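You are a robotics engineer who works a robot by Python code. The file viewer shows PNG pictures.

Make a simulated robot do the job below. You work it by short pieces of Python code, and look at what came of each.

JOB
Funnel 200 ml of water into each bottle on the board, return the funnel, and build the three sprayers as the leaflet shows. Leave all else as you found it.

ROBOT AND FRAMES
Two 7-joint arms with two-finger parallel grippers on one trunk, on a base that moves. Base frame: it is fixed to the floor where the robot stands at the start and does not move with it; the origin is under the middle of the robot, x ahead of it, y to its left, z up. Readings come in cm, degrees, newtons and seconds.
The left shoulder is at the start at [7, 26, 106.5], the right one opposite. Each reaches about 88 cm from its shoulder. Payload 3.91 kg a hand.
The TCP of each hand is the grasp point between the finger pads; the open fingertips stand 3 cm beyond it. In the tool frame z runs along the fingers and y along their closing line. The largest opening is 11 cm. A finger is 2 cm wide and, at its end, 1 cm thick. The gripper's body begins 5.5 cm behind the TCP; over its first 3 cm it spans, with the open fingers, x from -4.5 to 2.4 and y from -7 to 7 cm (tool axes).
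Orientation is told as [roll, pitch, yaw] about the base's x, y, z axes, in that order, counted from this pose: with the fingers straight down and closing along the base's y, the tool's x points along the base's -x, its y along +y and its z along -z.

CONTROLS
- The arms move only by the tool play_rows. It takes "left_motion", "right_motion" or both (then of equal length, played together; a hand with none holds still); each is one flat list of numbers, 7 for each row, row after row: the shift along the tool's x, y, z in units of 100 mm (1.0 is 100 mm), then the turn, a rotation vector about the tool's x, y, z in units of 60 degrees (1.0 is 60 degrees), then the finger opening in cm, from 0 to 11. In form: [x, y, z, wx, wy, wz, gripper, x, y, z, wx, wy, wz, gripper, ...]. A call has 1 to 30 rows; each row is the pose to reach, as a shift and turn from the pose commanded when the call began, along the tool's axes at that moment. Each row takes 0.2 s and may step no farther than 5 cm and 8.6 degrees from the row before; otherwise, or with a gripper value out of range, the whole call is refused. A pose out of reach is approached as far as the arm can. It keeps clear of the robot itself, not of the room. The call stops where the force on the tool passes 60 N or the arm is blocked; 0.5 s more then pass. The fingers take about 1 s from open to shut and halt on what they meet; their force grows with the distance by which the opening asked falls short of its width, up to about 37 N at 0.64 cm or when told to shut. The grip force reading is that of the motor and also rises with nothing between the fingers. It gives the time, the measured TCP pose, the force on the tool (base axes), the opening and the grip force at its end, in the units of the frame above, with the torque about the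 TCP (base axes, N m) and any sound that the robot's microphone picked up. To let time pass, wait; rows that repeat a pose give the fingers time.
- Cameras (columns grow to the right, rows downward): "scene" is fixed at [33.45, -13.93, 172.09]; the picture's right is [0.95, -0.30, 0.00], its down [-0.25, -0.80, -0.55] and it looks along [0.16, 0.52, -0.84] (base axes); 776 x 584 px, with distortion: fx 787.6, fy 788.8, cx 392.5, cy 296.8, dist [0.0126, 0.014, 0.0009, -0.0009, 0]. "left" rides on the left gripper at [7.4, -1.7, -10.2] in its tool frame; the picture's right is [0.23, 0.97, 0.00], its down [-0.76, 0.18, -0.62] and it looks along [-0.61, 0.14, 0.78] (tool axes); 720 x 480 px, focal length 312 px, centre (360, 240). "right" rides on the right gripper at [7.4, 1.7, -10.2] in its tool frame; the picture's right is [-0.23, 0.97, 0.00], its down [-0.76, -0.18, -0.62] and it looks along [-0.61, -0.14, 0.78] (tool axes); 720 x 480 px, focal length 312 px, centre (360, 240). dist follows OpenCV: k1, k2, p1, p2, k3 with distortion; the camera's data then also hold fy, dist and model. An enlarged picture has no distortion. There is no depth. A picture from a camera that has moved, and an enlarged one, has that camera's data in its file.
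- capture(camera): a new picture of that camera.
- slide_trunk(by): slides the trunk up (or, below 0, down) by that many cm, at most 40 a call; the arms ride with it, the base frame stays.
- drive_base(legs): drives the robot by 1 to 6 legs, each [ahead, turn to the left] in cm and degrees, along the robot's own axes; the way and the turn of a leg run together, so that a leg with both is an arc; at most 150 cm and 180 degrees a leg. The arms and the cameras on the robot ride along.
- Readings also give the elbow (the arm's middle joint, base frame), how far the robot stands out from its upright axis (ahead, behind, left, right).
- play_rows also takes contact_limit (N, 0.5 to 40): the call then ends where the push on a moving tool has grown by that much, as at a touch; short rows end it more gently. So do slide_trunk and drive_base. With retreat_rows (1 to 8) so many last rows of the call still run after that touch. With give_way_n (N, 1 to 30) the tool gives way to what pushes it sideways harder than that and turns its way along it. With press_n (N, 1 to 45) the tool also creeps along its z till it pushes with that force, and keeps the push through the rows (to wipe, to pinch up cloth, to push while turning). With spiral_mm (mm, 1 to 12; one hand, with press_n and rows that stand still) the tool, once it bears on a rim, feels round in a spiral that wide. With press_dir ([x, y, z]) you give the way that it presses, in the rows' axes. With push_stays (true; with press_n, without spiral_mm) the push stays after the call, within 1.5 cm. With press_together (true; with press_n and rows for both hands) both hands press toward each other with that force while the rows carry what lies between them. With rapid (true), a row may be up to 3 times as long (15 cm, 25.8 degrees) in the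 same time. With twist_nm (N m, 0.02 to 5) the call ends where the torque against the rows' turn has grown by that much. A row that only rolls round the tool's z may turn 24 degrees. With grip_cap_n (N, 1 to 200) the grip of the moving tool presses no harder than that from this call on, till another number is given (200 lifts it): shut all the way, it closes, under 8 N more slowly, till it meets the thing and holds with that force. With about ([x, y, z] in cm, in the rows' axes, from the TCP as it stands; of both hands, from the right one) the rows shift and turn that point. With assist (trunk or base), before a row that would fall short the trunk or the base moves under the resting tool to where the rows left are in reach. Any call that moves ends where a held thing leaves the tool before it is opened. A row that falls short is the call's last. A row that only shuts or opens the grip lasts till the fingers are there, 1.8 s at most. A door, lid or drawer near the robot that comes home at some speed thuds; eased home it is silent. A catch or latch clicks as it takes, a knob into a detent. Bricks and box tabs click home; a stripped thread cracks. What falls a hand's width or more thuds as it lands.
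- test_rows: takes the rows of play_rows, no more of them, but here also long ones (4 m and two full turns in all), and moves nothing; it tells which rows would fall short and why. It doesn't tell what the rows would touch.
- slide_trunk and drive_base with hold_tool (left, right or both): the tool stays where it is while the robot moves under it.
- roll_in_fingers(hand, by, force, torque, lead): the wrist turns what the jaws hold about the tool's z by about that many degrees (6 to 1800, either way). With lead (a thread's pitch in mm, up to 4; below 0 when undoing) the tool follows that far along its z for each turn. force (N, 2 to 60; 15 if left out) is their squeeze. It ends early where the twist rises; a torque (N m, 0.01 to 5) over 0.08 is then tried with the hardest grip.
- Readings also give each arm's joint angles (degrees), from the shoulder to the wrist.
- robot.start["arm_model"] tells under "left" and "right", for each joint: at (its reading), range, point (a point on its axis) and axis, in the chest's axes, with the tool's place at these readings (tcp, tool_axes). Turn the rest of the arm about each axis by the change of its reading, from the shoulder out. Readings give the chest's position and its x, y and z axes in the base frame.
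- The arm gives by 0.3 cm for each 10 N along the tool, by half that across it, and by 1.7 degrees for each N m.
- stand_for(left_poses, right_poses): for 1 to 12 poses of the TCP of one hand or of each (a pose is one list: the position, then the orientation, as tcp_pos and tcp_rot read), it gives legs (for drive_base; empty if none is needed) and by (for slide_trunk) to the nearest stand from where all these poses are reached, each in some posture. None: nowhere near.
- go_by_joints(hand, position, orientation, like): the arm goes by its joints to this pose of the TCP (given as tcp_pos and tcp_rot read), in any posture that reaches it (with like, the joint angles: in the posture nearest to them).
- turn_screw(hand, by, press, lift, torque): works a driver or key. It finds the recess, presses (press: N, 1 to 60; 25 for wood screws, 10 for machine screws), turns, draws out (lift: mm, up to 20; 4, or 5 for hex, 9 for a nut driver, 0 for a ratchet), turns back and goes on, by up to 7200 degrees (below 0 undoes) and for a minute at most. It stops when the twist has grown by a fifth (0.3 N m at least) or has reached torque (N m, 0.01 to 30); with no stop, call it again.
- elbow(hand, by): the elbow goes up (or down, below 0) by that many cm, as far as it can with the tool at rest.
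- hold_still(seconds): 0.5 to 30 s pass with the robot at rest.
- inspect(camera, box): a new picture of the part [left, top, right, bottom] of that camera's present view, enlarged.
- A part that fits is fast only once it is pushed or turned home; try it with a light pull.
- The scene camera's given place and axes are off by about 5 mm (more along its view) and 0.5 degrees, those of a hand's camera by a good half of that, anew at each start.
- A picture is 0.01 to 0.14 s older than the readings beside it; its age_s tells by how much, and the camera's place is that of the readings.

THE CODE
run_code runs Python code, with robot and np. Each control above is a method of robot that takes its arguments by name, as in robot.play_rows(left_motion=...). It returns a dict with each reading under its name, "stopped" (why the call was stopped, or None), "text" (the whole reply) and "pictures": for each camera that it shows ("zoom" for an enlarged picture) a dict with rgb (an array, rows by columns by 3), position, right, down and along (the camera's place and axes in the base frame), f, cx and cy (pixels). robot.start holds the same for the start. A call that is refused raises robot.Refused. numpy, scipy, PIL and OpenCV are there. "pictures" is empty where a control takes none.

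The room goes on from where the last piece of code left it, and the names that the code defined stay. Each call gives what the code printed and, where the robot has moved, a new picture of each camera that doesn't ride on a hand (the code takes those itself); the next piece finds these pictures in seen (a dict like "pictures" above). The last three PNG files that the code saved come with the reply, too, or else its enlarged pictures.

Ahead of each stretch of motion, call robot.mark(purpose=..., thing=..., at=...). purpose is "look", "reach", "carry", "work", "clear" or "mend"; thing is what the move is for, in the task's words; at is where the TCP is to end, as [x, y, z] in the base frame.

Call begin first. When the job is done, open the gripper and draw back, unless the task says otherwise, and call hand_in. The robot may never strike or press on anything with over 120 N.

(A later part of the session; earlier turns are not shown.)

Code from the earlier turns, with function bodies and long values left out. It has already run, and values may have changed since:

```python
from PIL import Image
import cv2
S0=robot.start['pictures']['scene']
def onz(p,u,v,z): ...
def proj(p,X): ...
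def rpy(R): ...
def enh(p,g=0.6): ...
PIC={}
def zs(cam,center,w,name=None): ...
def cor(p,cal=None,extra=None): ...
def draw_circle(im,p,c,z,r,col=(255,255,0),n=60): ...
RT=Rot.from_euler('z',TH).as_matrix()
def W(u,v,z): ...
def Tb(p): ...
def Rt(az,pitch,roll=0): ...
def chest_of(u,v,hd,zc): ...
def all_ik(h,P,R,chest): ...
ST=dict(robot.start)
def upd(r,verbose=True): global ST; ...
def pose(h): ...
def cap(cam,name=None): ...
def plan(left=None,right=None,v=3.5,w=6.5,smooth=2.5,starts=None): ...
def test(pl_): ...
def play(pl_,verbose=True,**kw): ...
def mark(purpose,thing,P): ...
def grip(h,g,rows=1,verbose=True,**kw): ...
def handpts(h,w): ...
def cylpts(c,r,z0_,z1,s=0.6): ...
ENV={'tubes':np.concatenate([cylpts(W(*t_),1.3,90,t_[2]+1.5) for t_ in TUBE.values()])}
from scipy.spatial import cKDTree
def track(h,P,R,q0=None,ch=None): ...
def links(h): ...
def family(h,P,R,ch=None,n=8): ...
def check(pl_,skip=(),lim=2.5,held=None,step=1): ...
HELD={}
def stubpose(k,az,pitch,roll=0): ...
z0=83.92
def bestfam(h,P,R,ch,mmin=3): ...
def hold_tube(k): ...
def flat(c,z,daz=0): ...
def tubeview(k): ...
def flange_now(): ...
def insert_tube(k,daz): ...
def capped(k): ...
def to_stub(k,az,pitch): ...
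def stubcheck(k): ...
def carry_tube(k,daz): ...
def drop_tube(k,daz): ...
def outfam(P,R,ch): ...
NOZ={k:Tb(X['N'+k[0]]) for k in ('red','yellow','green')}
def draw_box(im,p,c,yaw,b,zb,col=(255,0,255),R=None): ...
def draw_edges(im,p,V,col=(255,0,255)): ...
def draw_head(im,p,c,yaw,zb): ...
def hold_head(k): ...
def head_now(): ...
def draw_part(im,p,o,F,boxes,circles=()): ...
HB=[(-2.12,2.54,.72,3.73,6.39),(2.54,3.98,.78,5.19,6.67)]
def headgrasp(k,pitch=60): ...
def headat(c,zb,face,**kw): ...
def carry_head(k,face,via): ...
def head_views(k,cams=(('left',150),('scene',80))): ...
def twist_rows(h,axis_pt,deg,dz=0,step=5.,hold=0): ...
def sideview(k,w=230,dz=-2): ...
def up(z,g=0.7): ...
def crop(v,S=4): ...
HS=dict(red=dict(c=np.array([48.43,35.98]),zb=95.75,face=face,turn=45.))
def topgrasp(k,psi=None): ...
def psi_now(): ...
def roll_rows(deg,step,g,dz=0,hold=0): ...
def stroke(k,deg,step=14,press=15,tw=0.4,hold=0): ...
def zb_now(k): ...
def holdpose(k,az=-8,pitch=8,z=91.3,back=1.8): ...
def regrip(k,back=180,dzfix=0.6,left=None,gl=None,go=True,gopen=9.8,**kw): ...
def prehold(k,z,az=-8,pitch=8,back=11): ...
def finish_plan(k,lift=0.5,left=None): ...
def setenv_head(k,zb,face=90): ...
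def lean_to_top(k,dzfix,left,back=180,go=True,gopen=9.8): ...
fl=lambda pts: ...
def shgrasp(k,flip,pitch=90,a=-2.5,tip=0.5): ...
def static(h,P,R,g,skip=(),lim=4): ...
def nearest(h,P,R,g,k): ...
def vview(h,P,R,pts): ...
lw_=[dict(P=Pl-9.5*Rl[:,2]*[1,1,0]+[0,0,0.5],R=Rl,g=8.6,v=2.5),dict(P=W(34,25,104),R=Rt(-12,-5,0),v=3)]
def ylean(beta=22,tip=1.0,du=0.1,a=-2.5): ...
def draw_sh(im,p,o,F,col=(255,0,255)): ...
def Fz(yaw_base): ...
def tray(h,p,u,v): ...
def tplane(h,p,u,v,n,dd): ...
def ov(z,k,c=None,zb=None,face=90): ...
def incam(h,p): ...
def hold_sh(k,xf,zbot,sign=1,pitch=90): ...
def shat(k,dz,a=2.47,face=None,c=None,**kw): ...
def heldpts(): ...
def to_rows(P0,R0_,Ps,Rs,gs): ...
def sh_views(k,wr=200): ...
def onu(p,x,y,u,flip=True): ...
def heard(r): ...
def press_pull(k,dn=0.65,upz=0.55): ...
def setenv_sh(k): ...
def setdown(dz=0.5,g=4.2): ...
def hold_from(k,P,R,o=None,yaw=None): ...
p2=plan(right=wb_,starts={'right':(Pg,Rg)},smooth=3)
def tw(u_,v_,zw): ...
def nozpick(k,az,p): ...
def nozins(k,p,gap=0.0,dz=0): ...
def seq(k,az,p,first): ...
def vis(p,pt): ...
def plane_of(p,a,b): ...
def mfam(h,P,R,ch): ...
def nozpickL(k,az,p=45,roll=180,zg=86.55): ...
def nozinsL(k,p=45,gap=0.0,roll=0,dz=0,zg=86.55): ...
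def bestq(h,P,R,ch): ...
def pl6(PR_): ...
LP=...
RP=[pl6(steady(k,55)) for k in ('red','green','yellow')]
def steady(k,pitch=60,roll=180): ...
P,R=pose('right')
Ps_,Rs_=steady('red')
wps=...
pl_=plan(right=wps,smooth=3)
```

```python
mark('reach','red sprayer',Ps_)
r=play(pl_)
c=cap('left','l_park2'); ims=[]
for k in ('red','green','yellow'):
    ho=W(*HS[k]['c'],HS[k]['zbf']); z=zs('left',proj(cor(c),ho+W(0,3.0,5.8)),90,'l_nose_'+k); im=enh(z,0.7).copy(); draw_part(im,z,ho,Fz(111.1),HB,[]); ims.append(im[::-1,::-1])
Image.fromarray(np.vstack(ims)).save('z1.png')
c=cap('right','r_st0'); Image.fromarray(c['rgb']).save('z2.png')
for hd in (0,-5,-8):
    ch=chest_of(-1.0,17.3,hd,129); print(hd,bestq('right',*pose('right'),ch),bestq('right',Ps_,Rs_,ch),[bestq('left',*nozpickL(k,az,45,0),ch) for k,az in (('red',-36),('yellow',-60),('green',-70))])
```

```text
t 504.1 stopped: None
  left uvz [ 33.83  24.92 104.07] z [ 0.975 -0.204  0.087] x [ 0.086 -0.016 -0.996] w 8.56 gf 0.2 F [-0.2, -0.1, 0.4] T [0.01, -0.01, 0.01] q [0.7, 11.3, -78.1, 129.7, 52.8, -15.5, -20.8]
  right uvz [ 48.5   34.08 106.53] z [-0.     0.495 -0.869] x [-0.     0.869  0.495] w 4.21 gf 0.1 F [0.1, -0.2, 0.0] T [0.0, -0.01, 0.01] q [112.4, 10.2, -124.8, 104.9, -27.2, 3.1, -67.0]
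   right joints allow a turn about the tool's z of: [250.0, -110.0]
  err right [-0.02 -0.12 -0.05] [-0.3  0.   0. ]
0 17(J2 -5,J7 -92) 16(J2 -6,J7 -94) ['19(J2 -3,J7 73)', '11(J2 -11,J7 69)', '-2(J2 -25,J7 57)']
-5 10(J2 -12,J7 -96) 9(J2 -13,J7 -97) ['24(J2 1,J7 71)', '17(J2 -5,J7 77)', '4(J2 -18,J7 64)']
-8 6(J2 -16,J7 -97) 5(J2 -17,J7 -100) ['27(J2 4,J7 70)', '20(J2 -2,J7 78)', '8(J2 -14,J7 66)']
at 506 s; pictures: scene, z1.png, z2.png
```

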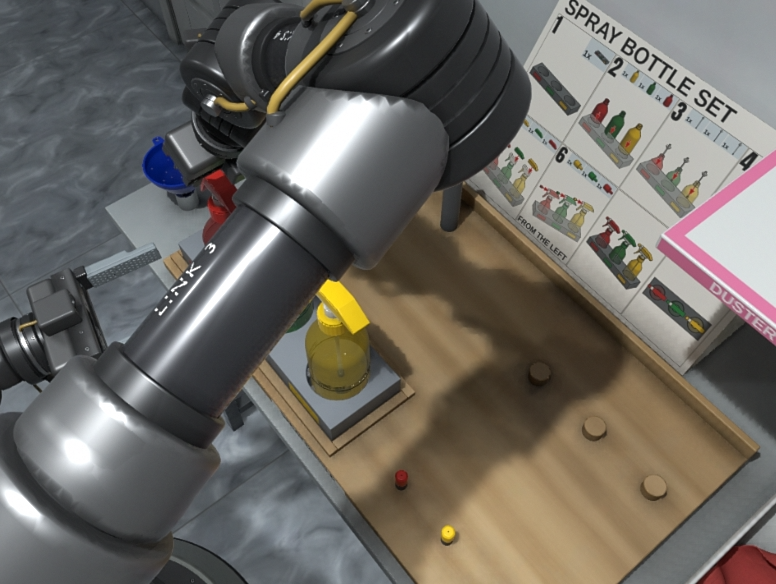

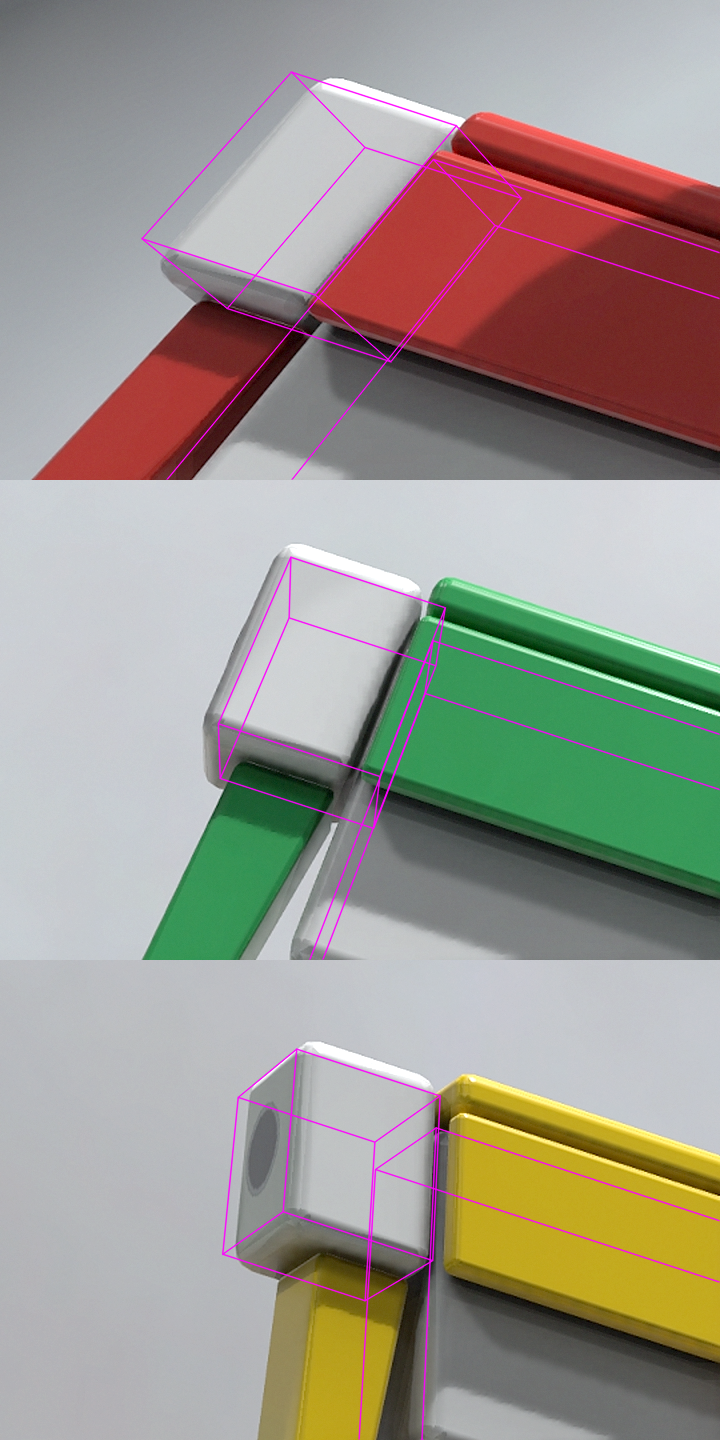

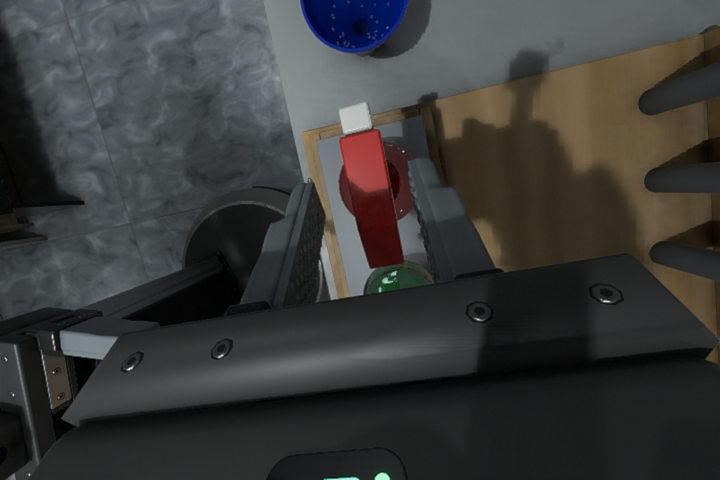

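```python
def onv(p,x,y,v,flip=True):
    if flip: x,y=719-x,479-y
    q=cor(p); d=q['along']+q['right']*(x-q['cx'])/q['f']+q['down']*(y-q['cy'])/q['f']; o=Tb(q['position']); d=Tb(d); return o+d*(v-o[1])/d[1]
z=PIC['l_nose_yellow']
for nm,(x,y) in (('hole c',(263,186)),('top',(271,143)),('bot',(255,230))): print(nm,(onu(z,x,y,48.6)-[0,12.84,HS['yellow']['zbf']]).round(2))
for nm,(x,y) in (('nose top near',(360,93)),('nose bot near',(350,272))): print(nm,(onu(z,x,y,48.6-0.75)-[0,12.84,HS['yellow']['zbf']]).round(2))
# the left hand's sweep in the turn
Pl,Rl=pose('left'); bx=np.array([*ST['robot x, y, heading'][:2],0])
for a in (-6,-12,-19):
    Z_=Fz(a); print(a,Tb(bx+Z_@(Pl-bx)).round(1),static('left',bx+Z_@(Pl-bx),Z_@Rl,8.6,lim=8))
mark('reach','red nozzle',nozpickL('red',-36,45,0)[0])
r=upd(robot.drive_base(legs=[[0,-19]],hold_tool='right')); print(ST['robot x, y, heading'])
```

```text
hole c [48.6   3.95  5.99]
top [48.6   3.91  6.41]
bot [48.6   3.99  5.57]
nose top near [47.85  3.34  6.84]
nose bot near [47.85  3.32  5.21]
-6 [ 34.4  21.3 104.1] {}
-12 [ 34.7  17.6 104.1] {'shroud_green': 7.66}
-19 [ 34.5  13.2 104.1] {'head_yellow': 7.9, 'shroud_yellow': 7.77}
t 509.2 stopped: None
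  left uvz [ 34.34  13.19 103.93] z [ 0.858 -0.507  0.084] x [ 0.072 -0.042 -0.996] w 8.56 gf 0.2 F [-0.1, -0.4, 0.9] T [0.02, 0.0, 0.01] q [0.4, 11.1, -77.7, 129.8, 52.3, -15.7, -20.8]
  right uvz [ 48.45  34.09 106.53] z [ 0.003  0.497 -0.868] x [-0.     0.868  0.497] w 4.21 gf 0.0 F [-0.2, -0.4, -1.0] T [0.03, 0.0, 0.0] q [109.2, -12.1, -120.2, 83.5, -26.5, 16.8, -74.6]
[-7.21, 15.96, 19.1]
at 509 s; pictures: scene
```

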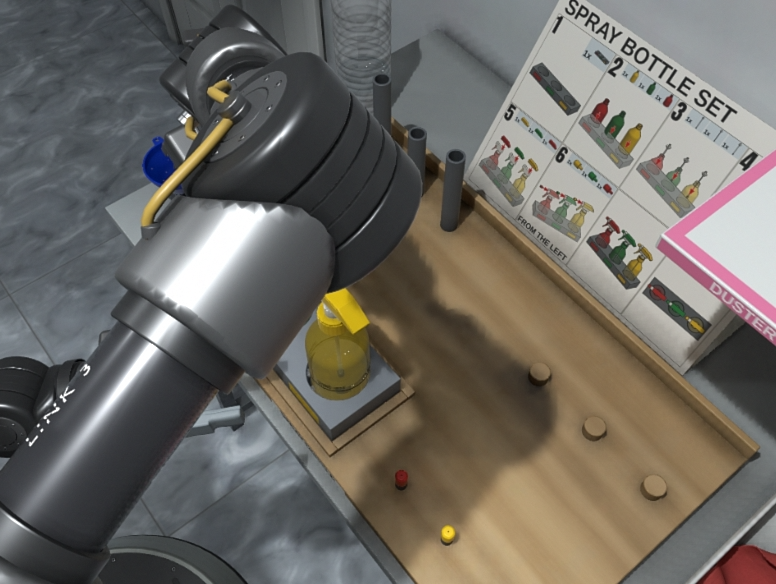

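```python
ZG=86.62; OV=2.15
def nozpickL(k,az,p=45):
    R=Rt(az,p,0); return W(NOZ[k][0],NOZ[k][1],ZG)-OV*R[:,2],R
def nozinsL(k,gap=0.0,dz=0,p=45):
    R=Rt(-90,90-p,180); G=W(HS[k]['c'][0],HS[k]['c'][1]+3.95+(ZG-85.16)+gap,HS[k]['zbf']+5.97+dz); return G-OV*R[:,2],R
print(Tb(links('right')).round(0)); print(Tb(links('left')).round(0))
Pp,Rp=nozpickL('red',-36)
lw_=[dict(P=W(37,7,98),R=Rt(-35,25,0),g=5),dict(P=Pp-6.5*Rp[:,2],R=Rp,g=3.5),dict(P=Pp-4*Rp[:,2],R=Rp,v=2)]
pl_=plan(left=lw_,smooth=3); res=check(pl_,lim=5); t_=test(pl_)
p2=plan(left=lw_+[dict(P=Pp,R=Rp)],smooth=3); res=check(p2,lim=5); t_=test(p2)
```

```text
Traceback (most recent call last):
  File "code192", line 6, in <module>
    print(Tb(links('right')).round(0)); print(Tb(links('left')).round(0))
          ~~^^^^^^^^^^^^^^^^
  File "code18", line 5, in Tb
    def Tb(p): return RT.T@np.array(p,float)
                      ~~~~^~~~~~~~~~~~~~~~~~
ValueError: matmul: Input operand 1 has a mismatch in its core dimension 0, with gufunc signature (n?,k),(k,m?)->(n?,m?) (size 7 is different from 3)
at 509 s; pictures: none, as the robot has not moved
```

```python
print((links('right')@RT).round(0)[1:6]); print((links('left')@RT).round(0)[1:6])
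Pp,Rp=nozpickL('red',-36)
lw_=[dict(P=W(37,7,98),R=Rt(-35,25,0),g=5),dict(P=Pp-6.5*Rp[:,2],R=Rp,g=3.5),dict(P=Pp-4*Rp[:,2],R=Rp,v=2)]
pl_=plan(left=lw_,smooth=3); res=check(pl_,lim=5); t_=test(pl_)
p2=plan(left=lw_+[dict(P=Pp,R=Rp)],smooth=3); res=check(p2,lim=5); t_=test(p2)
family('left',Pp,Rp)
```

```text
[[  5.  -9. 129.]
 [ 15.  -7. 133.]
 [ 40.   0. 139.]
 [ 46.  20. 129.]
 [ 48.  25. 123.]]
[[  7.  43. 129.]
 [  7.  45. 118.]
 [  8.  47.  91.]
 [ 11.  26. 100.]
 [ 18.  23. 102.]]
clear {'lh-yellow': (2.2, 11), 'lh-holder': (3.6, 10), 'lh-head_yellow': (4.1, 8), 'lh-noz_red': (3.0, 11), 'lh-shroud_yellow': (4.8, 9), 'lh-table': (3.9, 11)}
   left margin [ 66.   4.  69.  14.  19.  48. 130.] end q [  8. -19. -56.  97.  53. -65. -35.] elbow [13. 28. 95.]
12 rows: every row is in reach
clear {'lh-yellow': (2.2, 12), 'lh-holder': (2.6, 13), 'lh-head_yellow': (4.1, 9), 'lh-noz_red': (1.2, 13), 'lh-shroud_yellow': (4.9, 10), 'lh-table': (1.1, 13), 'lh-noz_yellow': (4.2, 13)}
   left margin [ 66.   1.  69.  14.  19.  49. 130.] end q [  7. -22. -49.  89.  38. -59. -27.] elbow [13. 27. 95.]
14 rows: every row is in reach
    [ 15. -14. -58.  89.  33. -64.  -8.] 9.0 elbow [17. 31. 95.] w [28. 11. 99.] shelf 39.0
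    [ 20.  -9. -64.  90.  26. -67.   8.] 14.0 elbow [21. 34. 95.] w [29. 12. 99.] shelf 39.0
    [ 31.  -3. -74.  91.   6. -70.  41.] 20.0 elbow [27. 37. 97.] w [ 32.  14. 100.] shelf 39.0
    [ 41.  -2. -81.  91. -13. -69.  68.] 21.0 elbow [ 32.  38. 101.] w [ 35.  15. 102.] shelf 39.0
    [ 53.  -3. -92.  90. -30. -66. 100.] 20.0 elbow [ 37.  37. 107.] w [ 37.  14. 105.] shelf 39.0
    [  62.   -6. -101.   89.  -36.  -61.  118.] 17.0 elbow [ 39.  35. 111.] w [ 38.  12. 106.] shelf 38.0
    [  70.   -9. -110.   89.  -39.  -57.  132.] 14.0 elbow [ 41.  33. 115.] w [ 37.  11. 108.] shelf 37.0
    [  85.  -21. -131.   89.  -37.  -47.  160.] 2.0 elbow [ 41.  26. 124.] w [ 36.   9. 109.] shelf 37.0
at 514 s; pictures: scene
```

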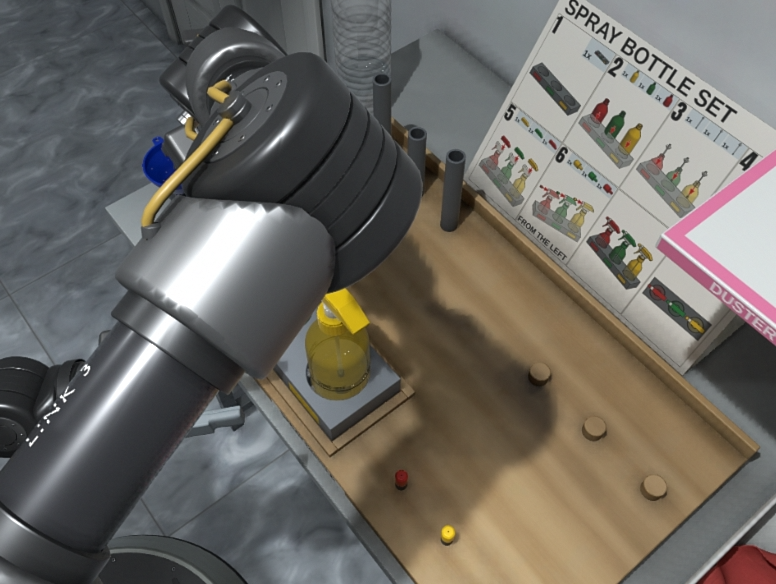

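```python
def shroud_seen(k,thr=0.18):
    """centre line of the shroud's flat top from the right camera, by colour"""
    c=cap('right'); P,R=pose('right'); zt=HS[k]['zbf']+6.84; cc=W(*HS[k]['c'],zt)
    z=zs('right',proj(cor(c),cc+W(0,0.5,0)),200); q=incam('right',z)
    us=np.arange(-2.2,2.2,0.02); vs=np.arange(-2.6,4.6,0.02); U,V_=np.meshgrid(us,vs)
    pts=cc+np.stack([U,V_,0*U],-1)@RT.T; d=(pts-P)@R-q['position']
    x=q['cx']+q['f']*(d@q['right'])/(d@q['along']); y=q['cy']+q['f']*(d@q['down'])/(d@q['along'])
    im=cv2.remap(enh(z,0.7),x.astype('f4'),y.astype('f4'),cv2.INTER_LINEAR)[::-1].copy()
    for uu in (-1.09,1.09): cv2.line(im,(int((uu+2.2)/0.02),0),(int((uu+2.2)/0.02),im.shape[0]),(0,255,255),1)
    for vv in (2.54,3.95): cv2.line(im,(0,int((4.6-vv)/0.02)),(im.shape[1],int((4.6-vv)/0.02)),(0,255,255),1)
    return im
Image.fromarray(shroud_seen('red')).resize((440,720)).save('z1.png')
```

```text
at 516 s; pictures: z1.png
```

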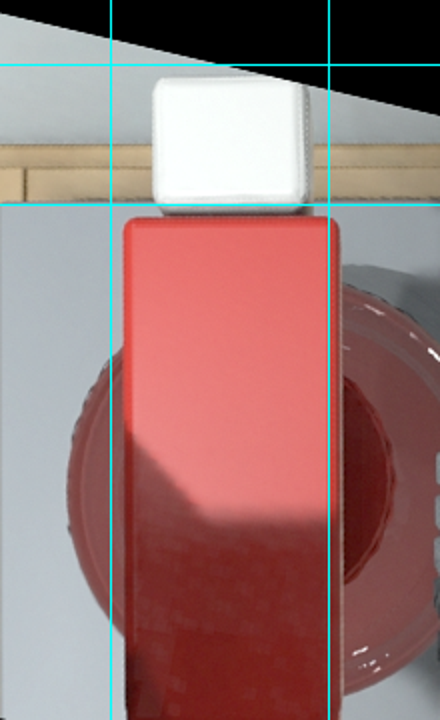

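```python
HS['red']['c']=HS['red']['c']+[0.12,-0.12]; setenv_head('red',95.29); setenv_sh('red')
Ps_,Rs_=steady('red')
pl_=plan(left=lw_,right=[dict(P=Ps_,R=Rs_,g=3.6,v=0.7)],smooth=3); t_=test(pl_)
mark('reach','red nozzle and red sprayer',Pp)
r=play(pl_); print(Tb(ST['left_elbow']).round(0))
r=grip('right',0,verbose=False); print(r['right_width'],r['right_contact_force'],r['right_ft_torque'])
def noz_view(k,w=150):
    c=cap('left'); top=W(*NOZ[k]); z=zs('left',proj(cor(c),top-[0,0,1.3]),w,'l_noz'); im=enh(z,0.7).copy()
    for dz in (0,-1.6,z0-top[2]): draw_circle(im,z,top,top[2]+dz,0.75)
    Image.fromarray(np.vstack([enh(z,0.7)[::-1,::-1],im[::-1,::-1]])).save('z1.png'); Image.fromarray(c['rgb'][::-1,::-1]).save('z2.png')
noz_view('red')
```

```text
12 rows: every row is in reach
t 523.0 stopped: None
  left uvz [42.91  0.92 91.12] z [ 0.573 -0.419 -0.705] x [-0.569  0.416 -0.71 ] w 3.57 gf 0.1 F [0.8, -0.1, 0.6] T [0.01, 0.03, 0.02] q [22.3, -6.6, -71.2, 98.8, 38.0, -73.9, 2.5]
  right uvz [ 48.75  34.73 103.36] z [ 0.002  0.497 -0.868] x [-0.     0.868  0.497] w 3.63 gf 0.1 F [-0.3, 0.3, 0.0] T [0.01, 0.0, -0.02] q [104.0, -13.1, -119.6, 80.5, -28.7, 14.8, -78.2]
   left joints allow a turn about the tool's z of: [190.0, 0.0] / right joints allow a turn about the tool's z of: [280.0, -110.0]
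  err left [-0.05 -0.    0.15] [-0.12 -0.16 -0.2 ]
  err right [ 0.11  0.05 -0.02] [-0.2  -0.09 -0.05]
[22. 35. 95.]
2.13 [-1.1, -0.7, 0.2] [0.01, -0.03, -0.01]
at 524 s; pictures: scene, z1.png, z2.png
```

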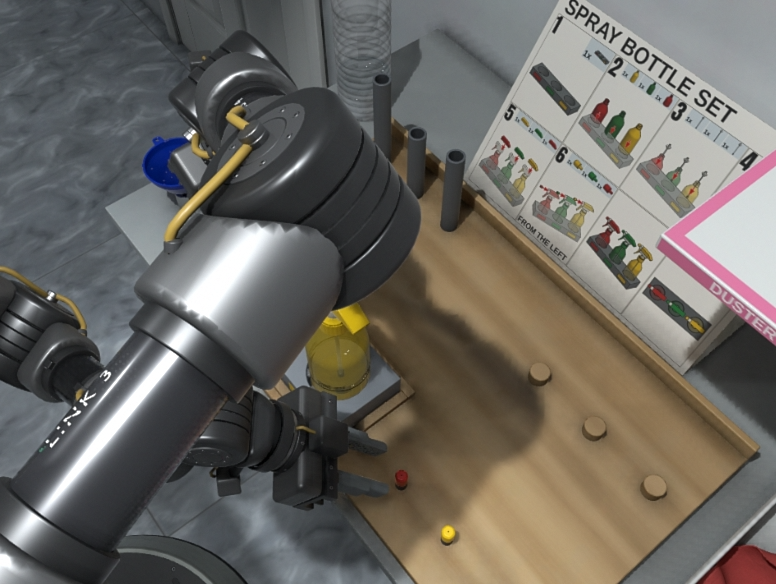

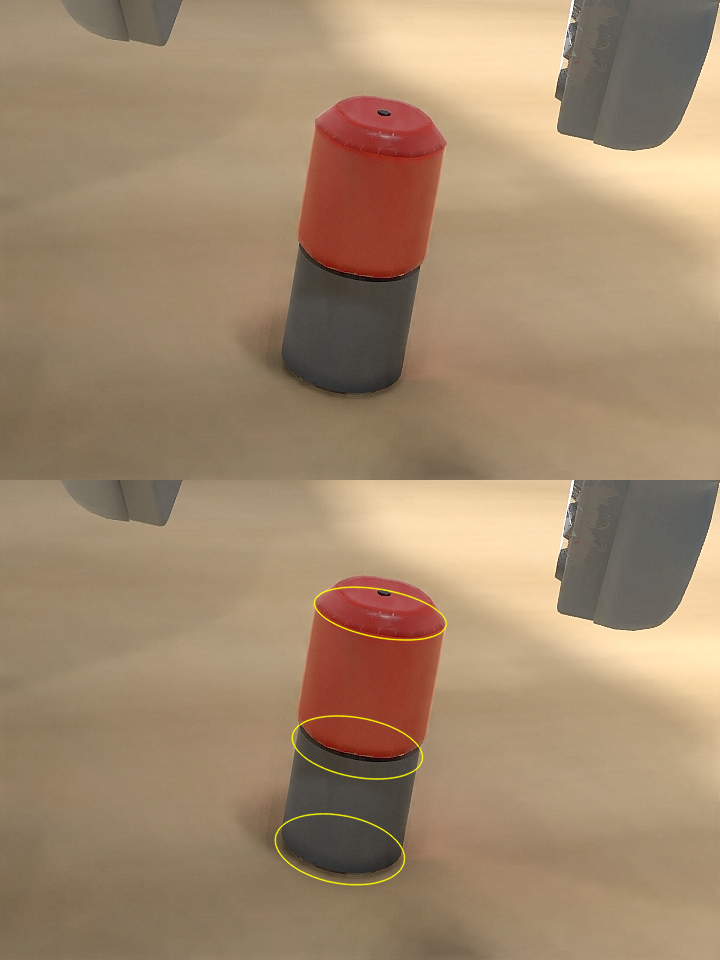

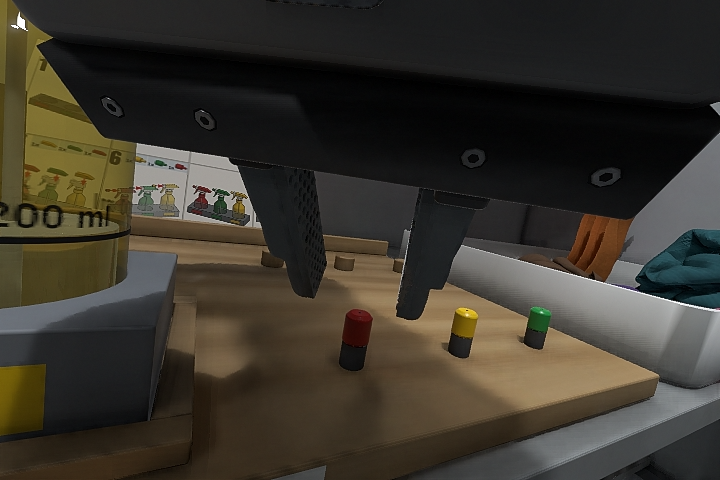

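```python
def ray_t(p,x,y,flip=True,h=None):
    if flip: x,y=719-x,479-y
    if h is None:
        q=cor(p); d=q['along']+q['right']*(x-q['cx'])/q['f']+q['down']*(y-q['cy'])/q['f']; return Tb(q['position']),Tb(d/np.linalg.norm(d))
    P,R=pose(h); o,d=tray(h,p,x,y); return Tb(P+R@o),Tb(R@d)
def at_r(o,d,c,r):
    t=np.linalg.norm(np.array(c[:2])-o[:2])-r; return o+d*t/np.linalg.norm(d[:2])
z=PIC['l_noz']
for nm,(x,y),r_ in (('socket foot',(342,394),0.69),('socket top',(357,280),0.69),('cap bottom',(358,274),0.73),('shoulder',(377,155),0.75),('top centre',(384,113),0),('L',(307,180),0),('R',(435,205),0),('sockL',(289,310),0),('sockR',(410,330),0)):
    print(nm,at_r(*ray_t(z,x,y,h='left'),NOZ['red'],r_).round(2))
print(NOZ['red'],z0)
```

```text
socket foot [45.83 -1.36 84.06]
socket top [45.86 -1.32 85.39]
cap bottom [45.82 -1.3  85.48]
shoulder [45.81 -1.27 86.85]
top centre [46.46 -1.65 87.05]
L [46.82 -1.01 86.12]
R [46.07 -2.28 86.11]
sockL [46.8  -1.05 84.56]
sockR [46.09 -2.26 84.59]
[46.47576793 -1.62764309 86.76096728] 83.92
at 524 s; pictures: none, as the robot has not moved
```

```python
ZG=86.88; NOZ['red']=np.array([46.45,-1.645,87.05])
Pp,Rp=nozpickL('red',-36)
pl_=plan(left=[dict(P=Pp,R=Rp,g=3.0,v=1.3)],smooth=2)
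r=play(pl_,verbose=False); print(r['left_contact_force'],Tb(ST['left_elbow']).round(0),r['stopped'])
r=grip('left',0,grip_cap_n=200,verbose=False); print(r['left_width'],r['left_contact_force'],r['left_gripper_force'],Tb(pose('left')[0]).round(2))
z=zs('left',(360,190),170,'l_nozg'); Image.fromarray(up(z)).save('z1.png')
```

```text
[-1.0, -0.2, 0.8] [23. 35. 96.] None
1.36 [-0.2, -0.7, -0.7] 37.0 [45.25 -0.81 88.35]
at 529 s; pictures: scene, z1.png
```

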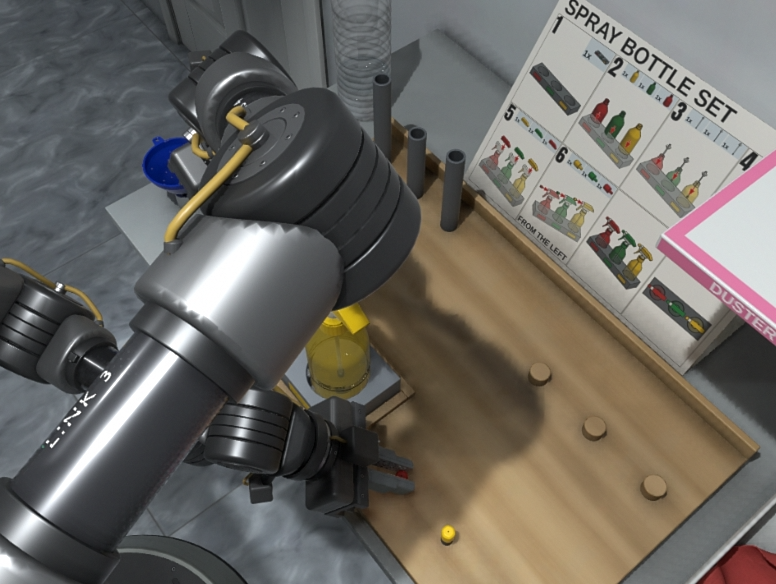

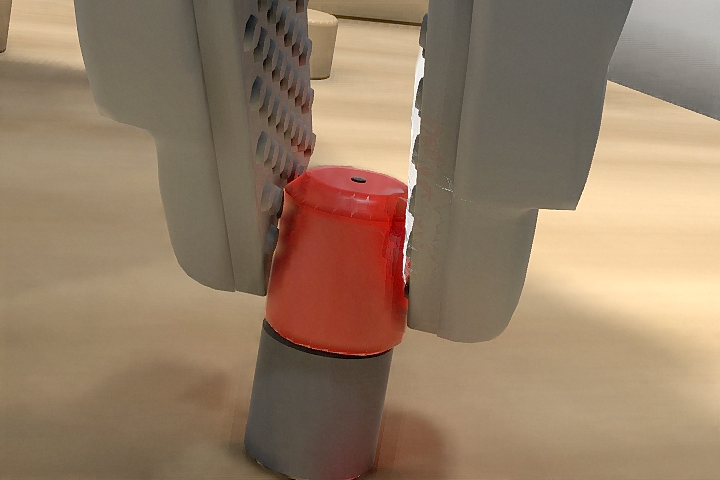

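```python
NP_=np.concatenate([cylpts(0.74,0,1.6) if False else np.array([[0.74*np.cos(a),0.74*np.sin(a),h_] for a in np.arange(0,6.28,0.8) for h_ in (0,0.7,1.5)]),np.array([[0.3*np.cos(a),0.3*np.sin(a),h_] for a in np.arange(0,6.28,1.5) for h_ in (-0.5,-1.3)])])
def hold_noz(k,zface):
    P,R=pose('left'); o=R.T@(W(NOZ[k][0],NOZ[k][1],zface)-P); print('cap face in tool',o.round(2)); o[1]=0
    ax=R.T@np.array([0,0,-1.]); ax[1]=0; ax/=np.linalg.norm(ax); HELD['left']=dict(k=k,o=o,ax=ax)
def nozpts():
    h=HELD['left']; e=np.cross([0,1,0],h['ax']); return h['o']+NP_[:,:1]*e+NP_[:,1:2]*np.array([0,1,0])-NP_[:,2:3]*h['ax']
def nozat(k,gap,dz=0,du=0,**kw):
    """left TCP pose with the cap's inner face gap cm before the nose, pin toward -v"""
    h=HELD['left']; A=np.stack([h['ax'],[0,1,0],np.cross(h['ax'],[0,1,0])],1); yv=Rt(-90,45,180)[:,1]; dv=W(0,-1,0)
    R=np.stack([dv,yv,np.cross(dv,yv)],1)@A.T
    return dict(P=W(HS[k]['c'][0]+du,HS[k]['c'][1]+3.95+gap,HS[k]['zbf']+5.97+dz)-R@h['o'],R=R,**kw)
hold_noz('red',85.45)
P,R=pose('left')
for sg in (-1,1):
    wps=[dict(P=P+[0,0,2.2],R=R,v=1.2),dict(P=W(40,5,97),R=Rt(-30,36,0),w=8),dict(P=W(36,22,103),R=Rt(-25,25,sg*45),w=8),dict(P=W(37,40,106),R=Rt(-35,25,sg*115),w=8),dict(P=W(45,50,107),R=Rt(-70,38,sg*170),w=8),nozat('red',4.5,0.6,w=8),nozat('red',2.2,v=1.5)]
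    pl_=plan(left=wps,smooth=3); res=check(pl_,skip=('noz_red',),held={'left':nozpts(),'left_w':1.4},lim=5); t_=test(pl_)
```

```text
cap face in tool [1.01 0.   3.09]
clear {'lh-yellow': (2.1, 3), 'lh-holder': (3.1, 0), 'lh-noz_yellow': (4.9, 0), 'lh-table': (1.5, 0), 'lh-head_yellow': (3.5, 4), 'lh-shroud_yellow': (3.9, 3), 'lheld-yellow': (4.6, 7), 'larm-head_red': (-1.5, 31), 'lheld-head_red': (1.0, 31), 'larm-shroud_red': (-1.1, 31), 'larm-red': (2.9, 31), 'lh-head_red': (2.4, 31), 'lheld-shroud_red': (2.3, 31), 'lh-shroud_red': (3.7, 31), 'lheld-red': (4.9, 31), 'hand-hand': (2.1, 15)}
   left margin [65.  8. -3. -3. -3. -3. -4.] end q [  90.   16. -150.   95.  -87. -118.  133.] elbow [ 44.  51. 126.]
32 rows: left hand would fall short: row 11, 12, 13, 14, 15, 16, 17, 18, 19, 20, 21, 22, 23, 24, 25, 26, 27, 28, 29, 30 (row 11: joint 4, 7 at its end (1 is at the shoulder); short by 0.8 cm and 2.0 degrees; another posture of the arm reaches the last pose; with assist the robot looks for a place from which the rows are in reach)
clear {'lh-yellow': (2.1, 3), 'lh-holder': (3.1, 0), 'lh-noz_yellow': (4.9, 0), 'lh-table': (1.5, 0), 'lh-head_yellow': (3.5, 4), 'lh-shroud_yellow': (3.9, 3), 'lheld-yellow': (4.1, 8), 'larm-head_red': (-1.5, 37), 'larm-shroud_red': (-1.1, 37), 'lheld-head_red': (1.0, 37), 'larm-red': (3.0, 37), 'lh-head_red': (2.4, 37), 'lheld-shroud_red': (2.3, 37), 'lh-shroud_red': (3.7, 37), 'lheld-red': (4.9, 37), 'hand-hand': (2.3, 15)}
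   left margin [67. 10. -3. -3. -3. -3. 30.] end q [  90.   16. -150.   95.  -87. -118.  133.] elbow [ 44.  51. 126.]
38 rows: left hand would fall short: row 10, 11, 12, 13, 14, 15, 16, 17, 18, 19, 20, 21, 22, 23, 24, 25, 26, 27, 28, 29, 30 (row 10: joint 4 at its end (1 is at the shoulder); short by 1.9 cm and 5.0 degrees; another posture of the arm reaches the last pose; with assist the robot looks for a place from which the rows are in reach)
at 535 s; pictures: scene
```

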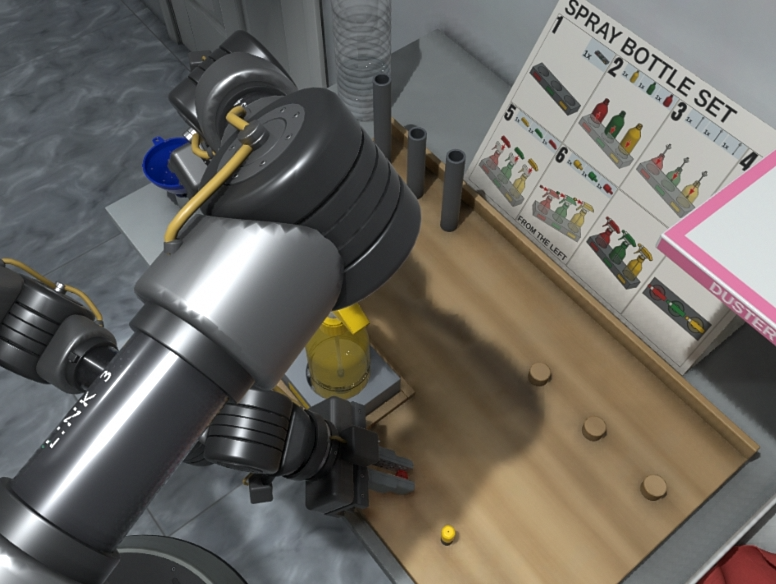

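```python
o1,d1=ray_t(PIC['R2'],22,162,False); o2,d2=ray_t(PIC['R5'],22,112,False); print(o1.round(0),d1.round(2),o2.round(0),d2.round(2))
t=np.linalg.lstsq(np.stack([d1,-d2],1),o2-o1,rcond=None)[0]; print('post',(o1+t[0]*d1).round(0),(o2+t[1]*d2).round(0))
print('door foot',[Tb(onz(cor(S0),x,y,0)).round(0) for x,y in ((325,88),(200,45),(150,0))])
wps=[dict(P=P+[0,0,2.2],R=R,v=1.2),dict(P=W(38,3,95),R=Rt(-45,32,0),w=8),dict(P=W(33.5,17,96),R=Rt(-68,16,-45),w=8),dict(P=W(33.5,33,99),R=Rt(-80,20,-110),w=8),dict(P=W(39,47,104),R=Rt(-86,36,-163),w=8),nozat('red',5,0.6,w=8),nozat('red',2.2,v=1.5)]
pl_=plan(left=wps,smooth=3); res=check(pl_,skip=('noz_red',),held={'left':nozpts(),'left_w':1.4},lim=5); t_=test(pl_)
tr=track('left',pl_['left'][2],pl_['left'][3])
for i in range(0,len(tr),3): print(i,tr[i][0].round(0),round(tr[i][1],1),Tb(tr[i][2][3]).round(0),Tb(tr[i][2][4]).round(0))
family('left',wps[-1]['P'],wps[-1]['R'])
```

```text
[ 50.  49. 104.] [-0.56  0.61 -0.56] [ 67.  34. 115.] [-0.57  0.61 -0.54]
post [-66. 175. -11.] [-65. 176. -10.]
door foot [array([128., 135.,   0.]), array([107., 176.,   0.]), array([106., 206.,   0.])]
clear {'lh-yellow': (2.3, 1), 'lh-holder': (3.1, 0), 'lh-noz_yellow': (4.9, 0), 'lh-table': (1.5, 0), 'lh-head_yellow': (4.5, 3), 'lh-shroud_yellow': (4.5, 3), 'lh-head_red': (2.4, 32), 'lheld-head_red': (1.0, 32), 'lheld-shroud_red': (2.3, 32), 'lh-shroud_red': (3.7, 32), 'lheld-red': (4.9, 32), 'hand-hand': (4.4, 17)}
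   left margin [83. 16. 67. 10. 13. 43. -5.] end q [  58.   60.  -54.  103.  -71.   21. -137.] elbow [ 27.  74. 119.]
33 rows: left hand would fall short: row 20, 21, 22, 23, 24, 25, 26, 27, 28, 29, 30 (row 20: joint 7 at its end (1 is at the shoulder); short by 1.1 cm and 4.0 degrees; another posture of the arm reaches the last pose; with assist the robot looks for a place from which the rows are in reach)
0 [ 25.  -7. -68.  91.  20. -69.  19.] 0.0 [23. 35. 96.] [30. 13. 99.]
3 [ 26.  -4. -72. 100.  24. -72.  18.] 0.0 [24. 37. 96.] [ 28.  15. 101.]
6 [ 21.  10. -75. 119.  19. -64.  24.] 0.0 [22. 46. 94.] [ 24.  24. 101.]
9 [ 18.  27. -65. 128. -10. -43.  66.] 0.0 [20. 57. 96.] [ 26.  36. 101.]
12 [ 17.  42. -62. 132. -12. -24.  92.] 0.0 [ 18.  66. 101.] [ 26.  44. 102.]
15 [ 21.  53. -61. 134. -17. -15. 123.] 0.0 [ 18.  72. 106.] [ 28.  50. 105.]
18 [ 23.  64. -59. 134. -19.  -1. 150.] 0.0 [ 17.  76. 112.] [ 29.  56. 108.]
21 [ 28.  74. -57. 132. -24.   9. 177.] 0.0 [ 16.  78. 118.] [ 30.  61. 113.]
24 [  36.   79.  -53.  127.  -36.   19. -157.] 0.0 [ 16.  80. 122.] [ 33.  65. 118.]
27 [  49.   72.  -51.  113.  -59.   25. -142.] 0.0 [ 20.  78. 121.] [ 40.  66. 122.]
30 [  58.   61.  -54.  102.  -71.   22. -138.] 0.0 [ 27.  74. 120.] [ 47.  63. 123.]
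    [  48.   54.  -35.  101.  -84.   16. -140.] 0.0 elbow [ 27.  72. 115.] w [ 47.  63. 123.] shelf 66.0
    [  56.   59.  -50.  102.  -73.   20. -138.] 11.0 elbow [ 27.  74. 119.] w [ 47.  62. 123.] shelf 66.0
    [  77.   64.  -85.  105.  -53.   26. -132.] 31.0 elbow [ 27.  75. 125.] w [ 46.  62. 123.] shelf 66.0
    [  97.   63. -115.  106.  -37.   29. -127.] 32.0 elbow [ 28.  75. 130.] w [ 46.  62. 123.] shelf 66.0
    [ 113.   57. -143.  107.  -18.   31. -121.] 4.0 elbow [ 30.  73. 135.] w [ 45.  62. 122.] shelf 66.0
    [ -64.  125.   32.  107.  -13.   31. -120.] 2.0 elbow [ 30.  72. 137.] w [ 45.  62. 122.] shelf 66.0
    [ -62.  128.   25.  107.   -7.   32. -118.] 4.0 elbow [ 31.  71. 138.] w [ 45.  62. 122.] shelf 66.0
    [ -57.  142.    2.  107.   22.   31. -108.] 5.0 elbow [ 35.  66. 142.] w [ 45.  62. 122.] shelf 66.0
at 537 s; pictures: scene
```

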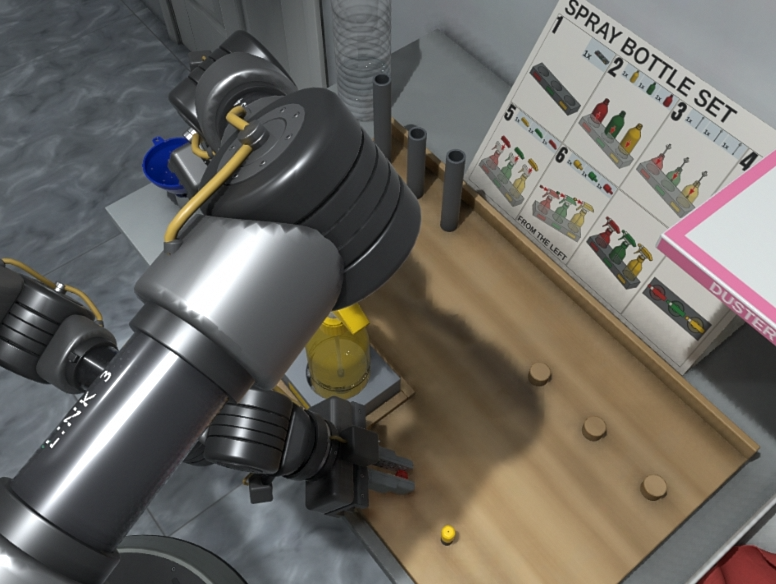

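```python
P,R=pose('left')
wps=[dict(P=P+[0,0,2.2],R=R,v=1.2),dict(P=W(38,3,94.5),R=Rt(-45,30,0),w=8),dict(P=W(32.5,17,95),R=Rt(-68,14,40),w=8),dict(P=W(32,33,97),R=Rt(-80,16,105),w=8),dict(P=W(38,47,103),R=Rt(-86,34,160),w=8),nozat('red',5,0.6,w=8),nozat('red',2.2,v=1.5)]
pl_=plan(left=wps,smooth=3); res=check(pl_,skip=('noz_red',),held={'left':nozpts(),'left_w':1.4},lim=6); t_=test(pl_)
tr=track('left',pl_['left'][2],pl_['left'][3])
for i in range(0,len(tr),3): print(i,tr[i][0].round(0),round(tr[i][1],1),Tb(tr[i][2][3]).round(0),Tb(tr[i][2][4]).round(0))
```

```text
clear {'lh-yellow': (2.3, 1), 'lh-holder': (3.1, 0), 'lh-noz_yellow': (4.9, 0), 'lh-head_yellow': (4.5, 3), 'lh-shroud_yellow': (4.7, 3), 'lh-table': (1.5, 0), 'lh-head_red': (2.4, 35), 'lheld-head_red': (1.0, 35), 'lheld-shroud_red': (2.3, 35), 'lh-shroud_red': (3.7, 35), 'lheld-red': (4.9, 35), 'hand-hand': (4.9, 35)}
   left margin [81. 16. 37. 14. 39. 44. 41.] end q [  89.   64. -102.  105.  -44.   28. -130.] elbow [ 27.  75. 128.]
36 rows: every row is in reach
0 [ 25.  -7. -68.  91.  20. -69.  19.] 0.0 [23. 35. 96.] [30. 13. 99.]
3 [ 26.  -3. -73. 100.  24. -71.  18.] 0.0 [24. 38. 96.] [ 28.  15. 100.]
6 [ 30.  11. -91. 117.  40. -59.   9.] 0.0 [26. 46. 96.] [23. 24. 99.]
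9 [ 34.  26. -99. 125.  33. -42.   1.] 0.0 [27. 56. 99.] [23. 33. 98.]
12 [  39.   39. -104.  129.   26.  -23.  -10.] 0.0 [ 27.  64. 104.] [24. 42. 99.]
15 [  44.   50. -107.  130.   20.  -11.  -27.] 0.0 [ 26.  69. 109.] [ 25.  48. 101.]
18 [  49.   60. -109.  130.   14.   -0.  -46.] 0.0 [ 24.  74. 114.] [ 26.  53. 103.]
21 [  56.   69. -110.  130.    6.   10.  -65.] 0.0 [ 21.  77. 119.] [ 27.  58. 106.]
24 [  67.   76. -108.  127.   -9.   19.  -81.] 0.0 [ 19.  79. 123.] [ 31.  62. 111.]
27 [  77.   81. -105.  124.  -24.   25. -100.] 0.0 [ 17.  80. 126.] [ 33.  66. 117.]
30 [  86.   75. -102.  113.  -40.   30. -121.] 0.0 [ 21.  78. 127.] [ 40.  66. 121.]
33 [  89.   65. -103.  105.  -45.   29. -131.] 0.0 [ 27.  75. 128.] [ 46.  63. 123.]
at 540 s; pictures: scene
```

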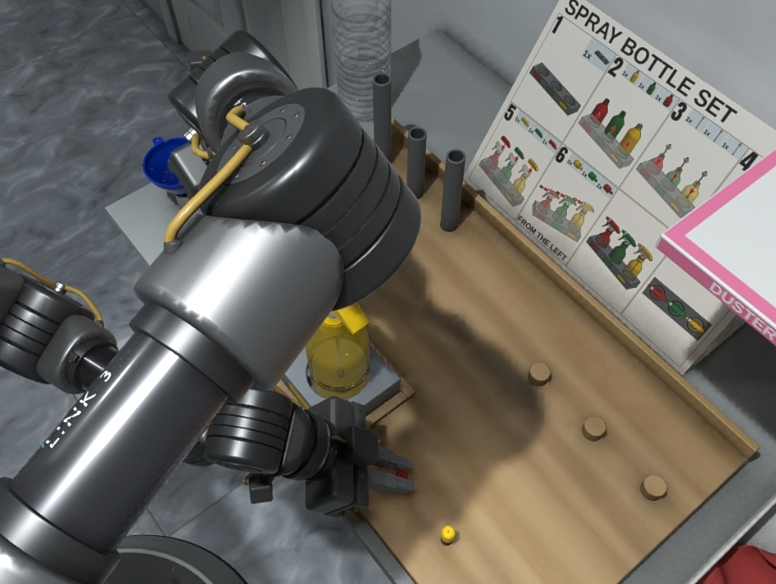

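```python
wps[0]=dict(P=P+[0,0,3.0],R=R,v=0.9)
pl_=plan(left=wps,smooth=3); print([tuple(Tb(p-P).round(2)) for p in pl_['left'][2][:5]])
res=check(pl_,skip=('noz_red',),held={'left':nozpts(),'left_w':1.4},lim=4); t_=test(pl_)
def ins_views(k,name=''):
    nose=W(HS[k]['c'][0],HS[k]['c'][1]+4.6,HS[k]['zbf']+5.97)
    c=cap('left'); zl_=zs('left',proj(cor(c),nose),130,'l_ins'+name); Image.fromarray(enh(zl_,0.7)).save('z1.png')
    c=cap('right'); zr_=zs('right',proj(cor(c),nose),130,'r_ins'+name); Image.fromarray(enh(zr_,0.7)).save('z2.png')
    PIC['poses'+name]=dict(cam='none',f=0,left=pose('left'),right=pose('right'))
first=[p-P for p in pl_['left'][2][:5]]
if 'every' in t_['text'] and all(np.hypot(d[0],d[1])<0.08 for d in first if d[2]<1.6):
    mark('carry','red nozzle',nozat('red',0)['P'])
    r=play(pl_); del ENV['noz_red']; print(Tb(ST['left_elbow']).round(0))
    ins_views('red')
```

```text
[(np.float64(0.0), np.float64(-0.0), np.float64(0.15)), (np.float64(0.0), np.float64(-0.0), np.float64(0.6)), (np.float64(0.0), np.float64(-0.0), np.float64(1.35)), (np.float64(-0.22), np.float64(0.12), np.float64(2.27)), (np.float64(-1.35), np.float64(0.71), np.float64(3.31))]
clear {'lh-yellow': (2.3, 3), 'lh-holder': (3.0, 0), 'lh-table': (1.4, 0), 'lheld-head_red': (1.0, 36), 'lh-head_red': (2.4, 36), 'lheld-shroud_red': (2.3, 36), 'lh-shroud_red': (3.7, 36)}
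   left margin [79. 16. 35. 14. 40. 43. 42.] end q [  90.   64. -104.  105.  -43.   28. -129.] elbow [ 27.  75. 128.]
37 rows: every row is in reach
t 550.8 stopped: None
  left uvz [ 48.64  45.07 102.57] z [-0.004 -0.712 -0.702] x [ 0.001 -0.702  0.712] w 1.36 gf 36.7 F [0.6, 0.7, 0.4] T [-0.01, -0.01, 0.04] q [88.2, 64.3, -101.7, 105.0, -44.2, 28.2, -129.9]
  right uvz [ 48.52  34.63 103.49] z [ 0.002  0.497 -0.868] x [-0.     0.868  0.497] w 2.13 gf 37.2 F [-0.3, -0.7, 0.7] T [0.01, -0.03, -0.02] q [104.3, -13.0, -119.5, 80.5, -28.7, 14.9, -78.1]
   left joints allow a turn about the tool's z of: [40.0, -310.0]
  err left [-0.    0.09 -0.15] [-0.2   0.21 -0.11]
[ 27.  75. 127.]
at 552 s; pictures: scene, z1.png, z2.png
```

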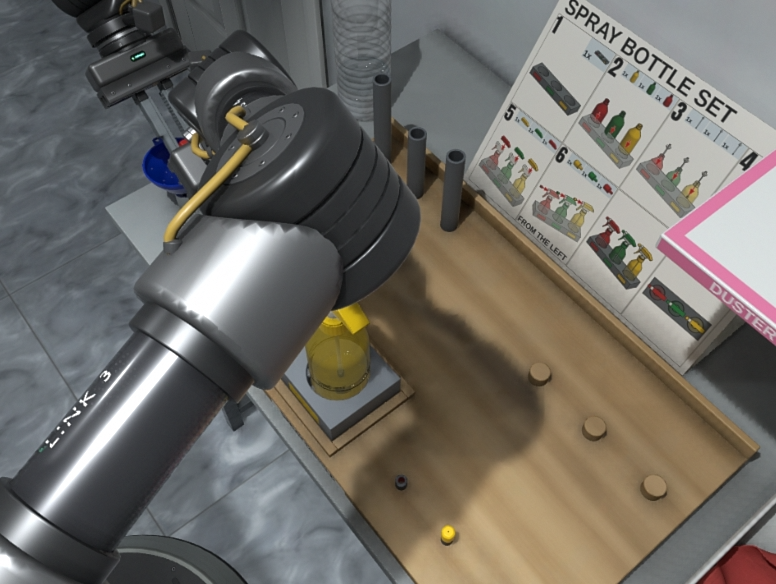

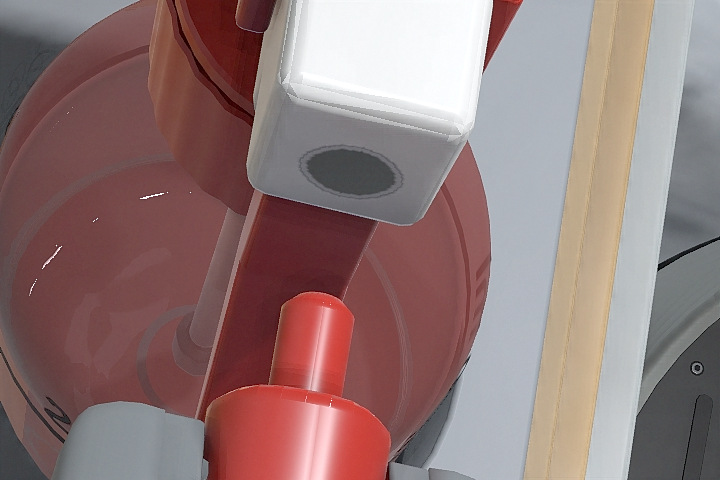

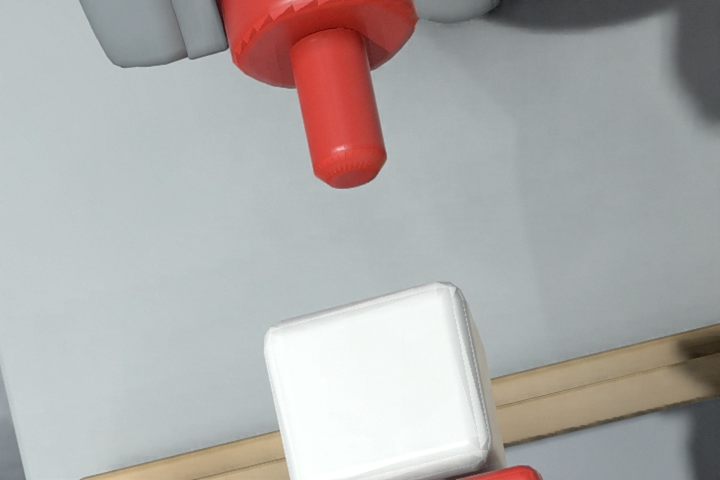

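```python
def tri2(pl,pr,name=''):
    o1,d1=ray_t(PIC['l_ins'+name],*pl,False,'left'); o2,d2=ray_t(PIC['r_ins'+name],*pr,False,'right')
    t=np.linalg.lstsq(np.stack([d1,-d2],1),o2-o1,rcond=None)[0]; return o1+t[0]*d1,o2+t[1]*d2
def ins_meas(ring,face,cA,cB,hole):
    out={}
    for nm,(a,b) in (('ring',ring),('face',face),('cornerA',cA),('cornerB',cB)):
        A,B=tri2(a,b); out[nm]=(A,B); print(nm,A.round(2),B.round(2))
    vn=(out['cornerA'][0][1]+out['cornerB'][0][1])/2+0.03
    o,d=ray_t(PIC['l_ins'],*hole,False,'left'); H=o+d*(vn-o[1])/d[1]; print('hole',H.round(2))
    print('left  view: hole - pin',(H-out['ring'][0]).round(2),'nose mid - pin',((out['cornerA'][0]+out['cornerB'][0])/2-out['ring'][0]).round(2))
    print('right view: nose mid - pin',((out['cornerA'][1]+out['cornerB'][1])/2-out['ring'][1]).round(2),'pin axis',(out['ring'][1]-out['face'][1]).round(2))
    P,R=pose('left'); h=HELD['left']; print('model face',Tb(P+R@h['o']).round(2))
    return out,H
out,H=ins_meas(((317,314),(349,161)),((299,427),(328,44)),((283,86),(456,282)),((472,127),(265,329)),(351,171))
```

```text
ring [ 48.65  41.18 101.19] [ 48.57  41.18 101.19]
face [ 48.63  42.1  101.09] [ 48.58  42.1  101.09]
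cornerA [ 49.31  39.85 102.06] [ 49.26  39.85 102.06]
cornerB [ 47.82  39.84 102.11] [ 47.79  39.84 102.12]
hole [ 48.56  39.88 101.1 ]
left  view: hole - pin [-0.09 -1.3  -0.09] nose mid - pin [-0.08 -1.33  0.9 ]
right view: nose mid - pin [-0.05 -1.33  0.9 ] pin axis [-0.01 -0.92  0.1 ]
model face [ 48.63  42.17 101.12]
at 552 s; pictures: none, as the robot has not moved
```

```python
def push_in(du,dz,dist,lim=7,step=0.3):
    R=pose('left')[1]; rows=[]; n=int(np.ceil(dist/step))
    for i in range(1,n+1):
        f=min(1,i/2); rows+=[*map(float,R.T@W(du*f,-dist*i/n,dz*f)/10),0,0,0,0]
    v0=Tb(pose('left')[0])[1]
    r=upd(robot.play_rows(left_motion=rows,contact_limit=lim),False)
    print('went',round(v0-Tb(pose('left')[0])[1],2),heard(r),r['stopped'],'FL',Tb(r['left_contact_force']).round(1),'FR',Tb(r['right_contact_force']).round(1)); return r
mark('work','red nozzle',nozat('red',0)['P'])
r=push_in(-0.07,0.0,2.8)
ins_views('red','b')
```

```text
went 1.2 [] stopped in row 6 (left hand): the force on the tool changed by as much as was asked; the commanded pose now lies on the row's line, as far along as the tool got FL [-0.1 -0.9  0.9] FR [ 0.6 -1.   1.5]
at 554 s; pictures: scene, z1.png, z2.png
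```

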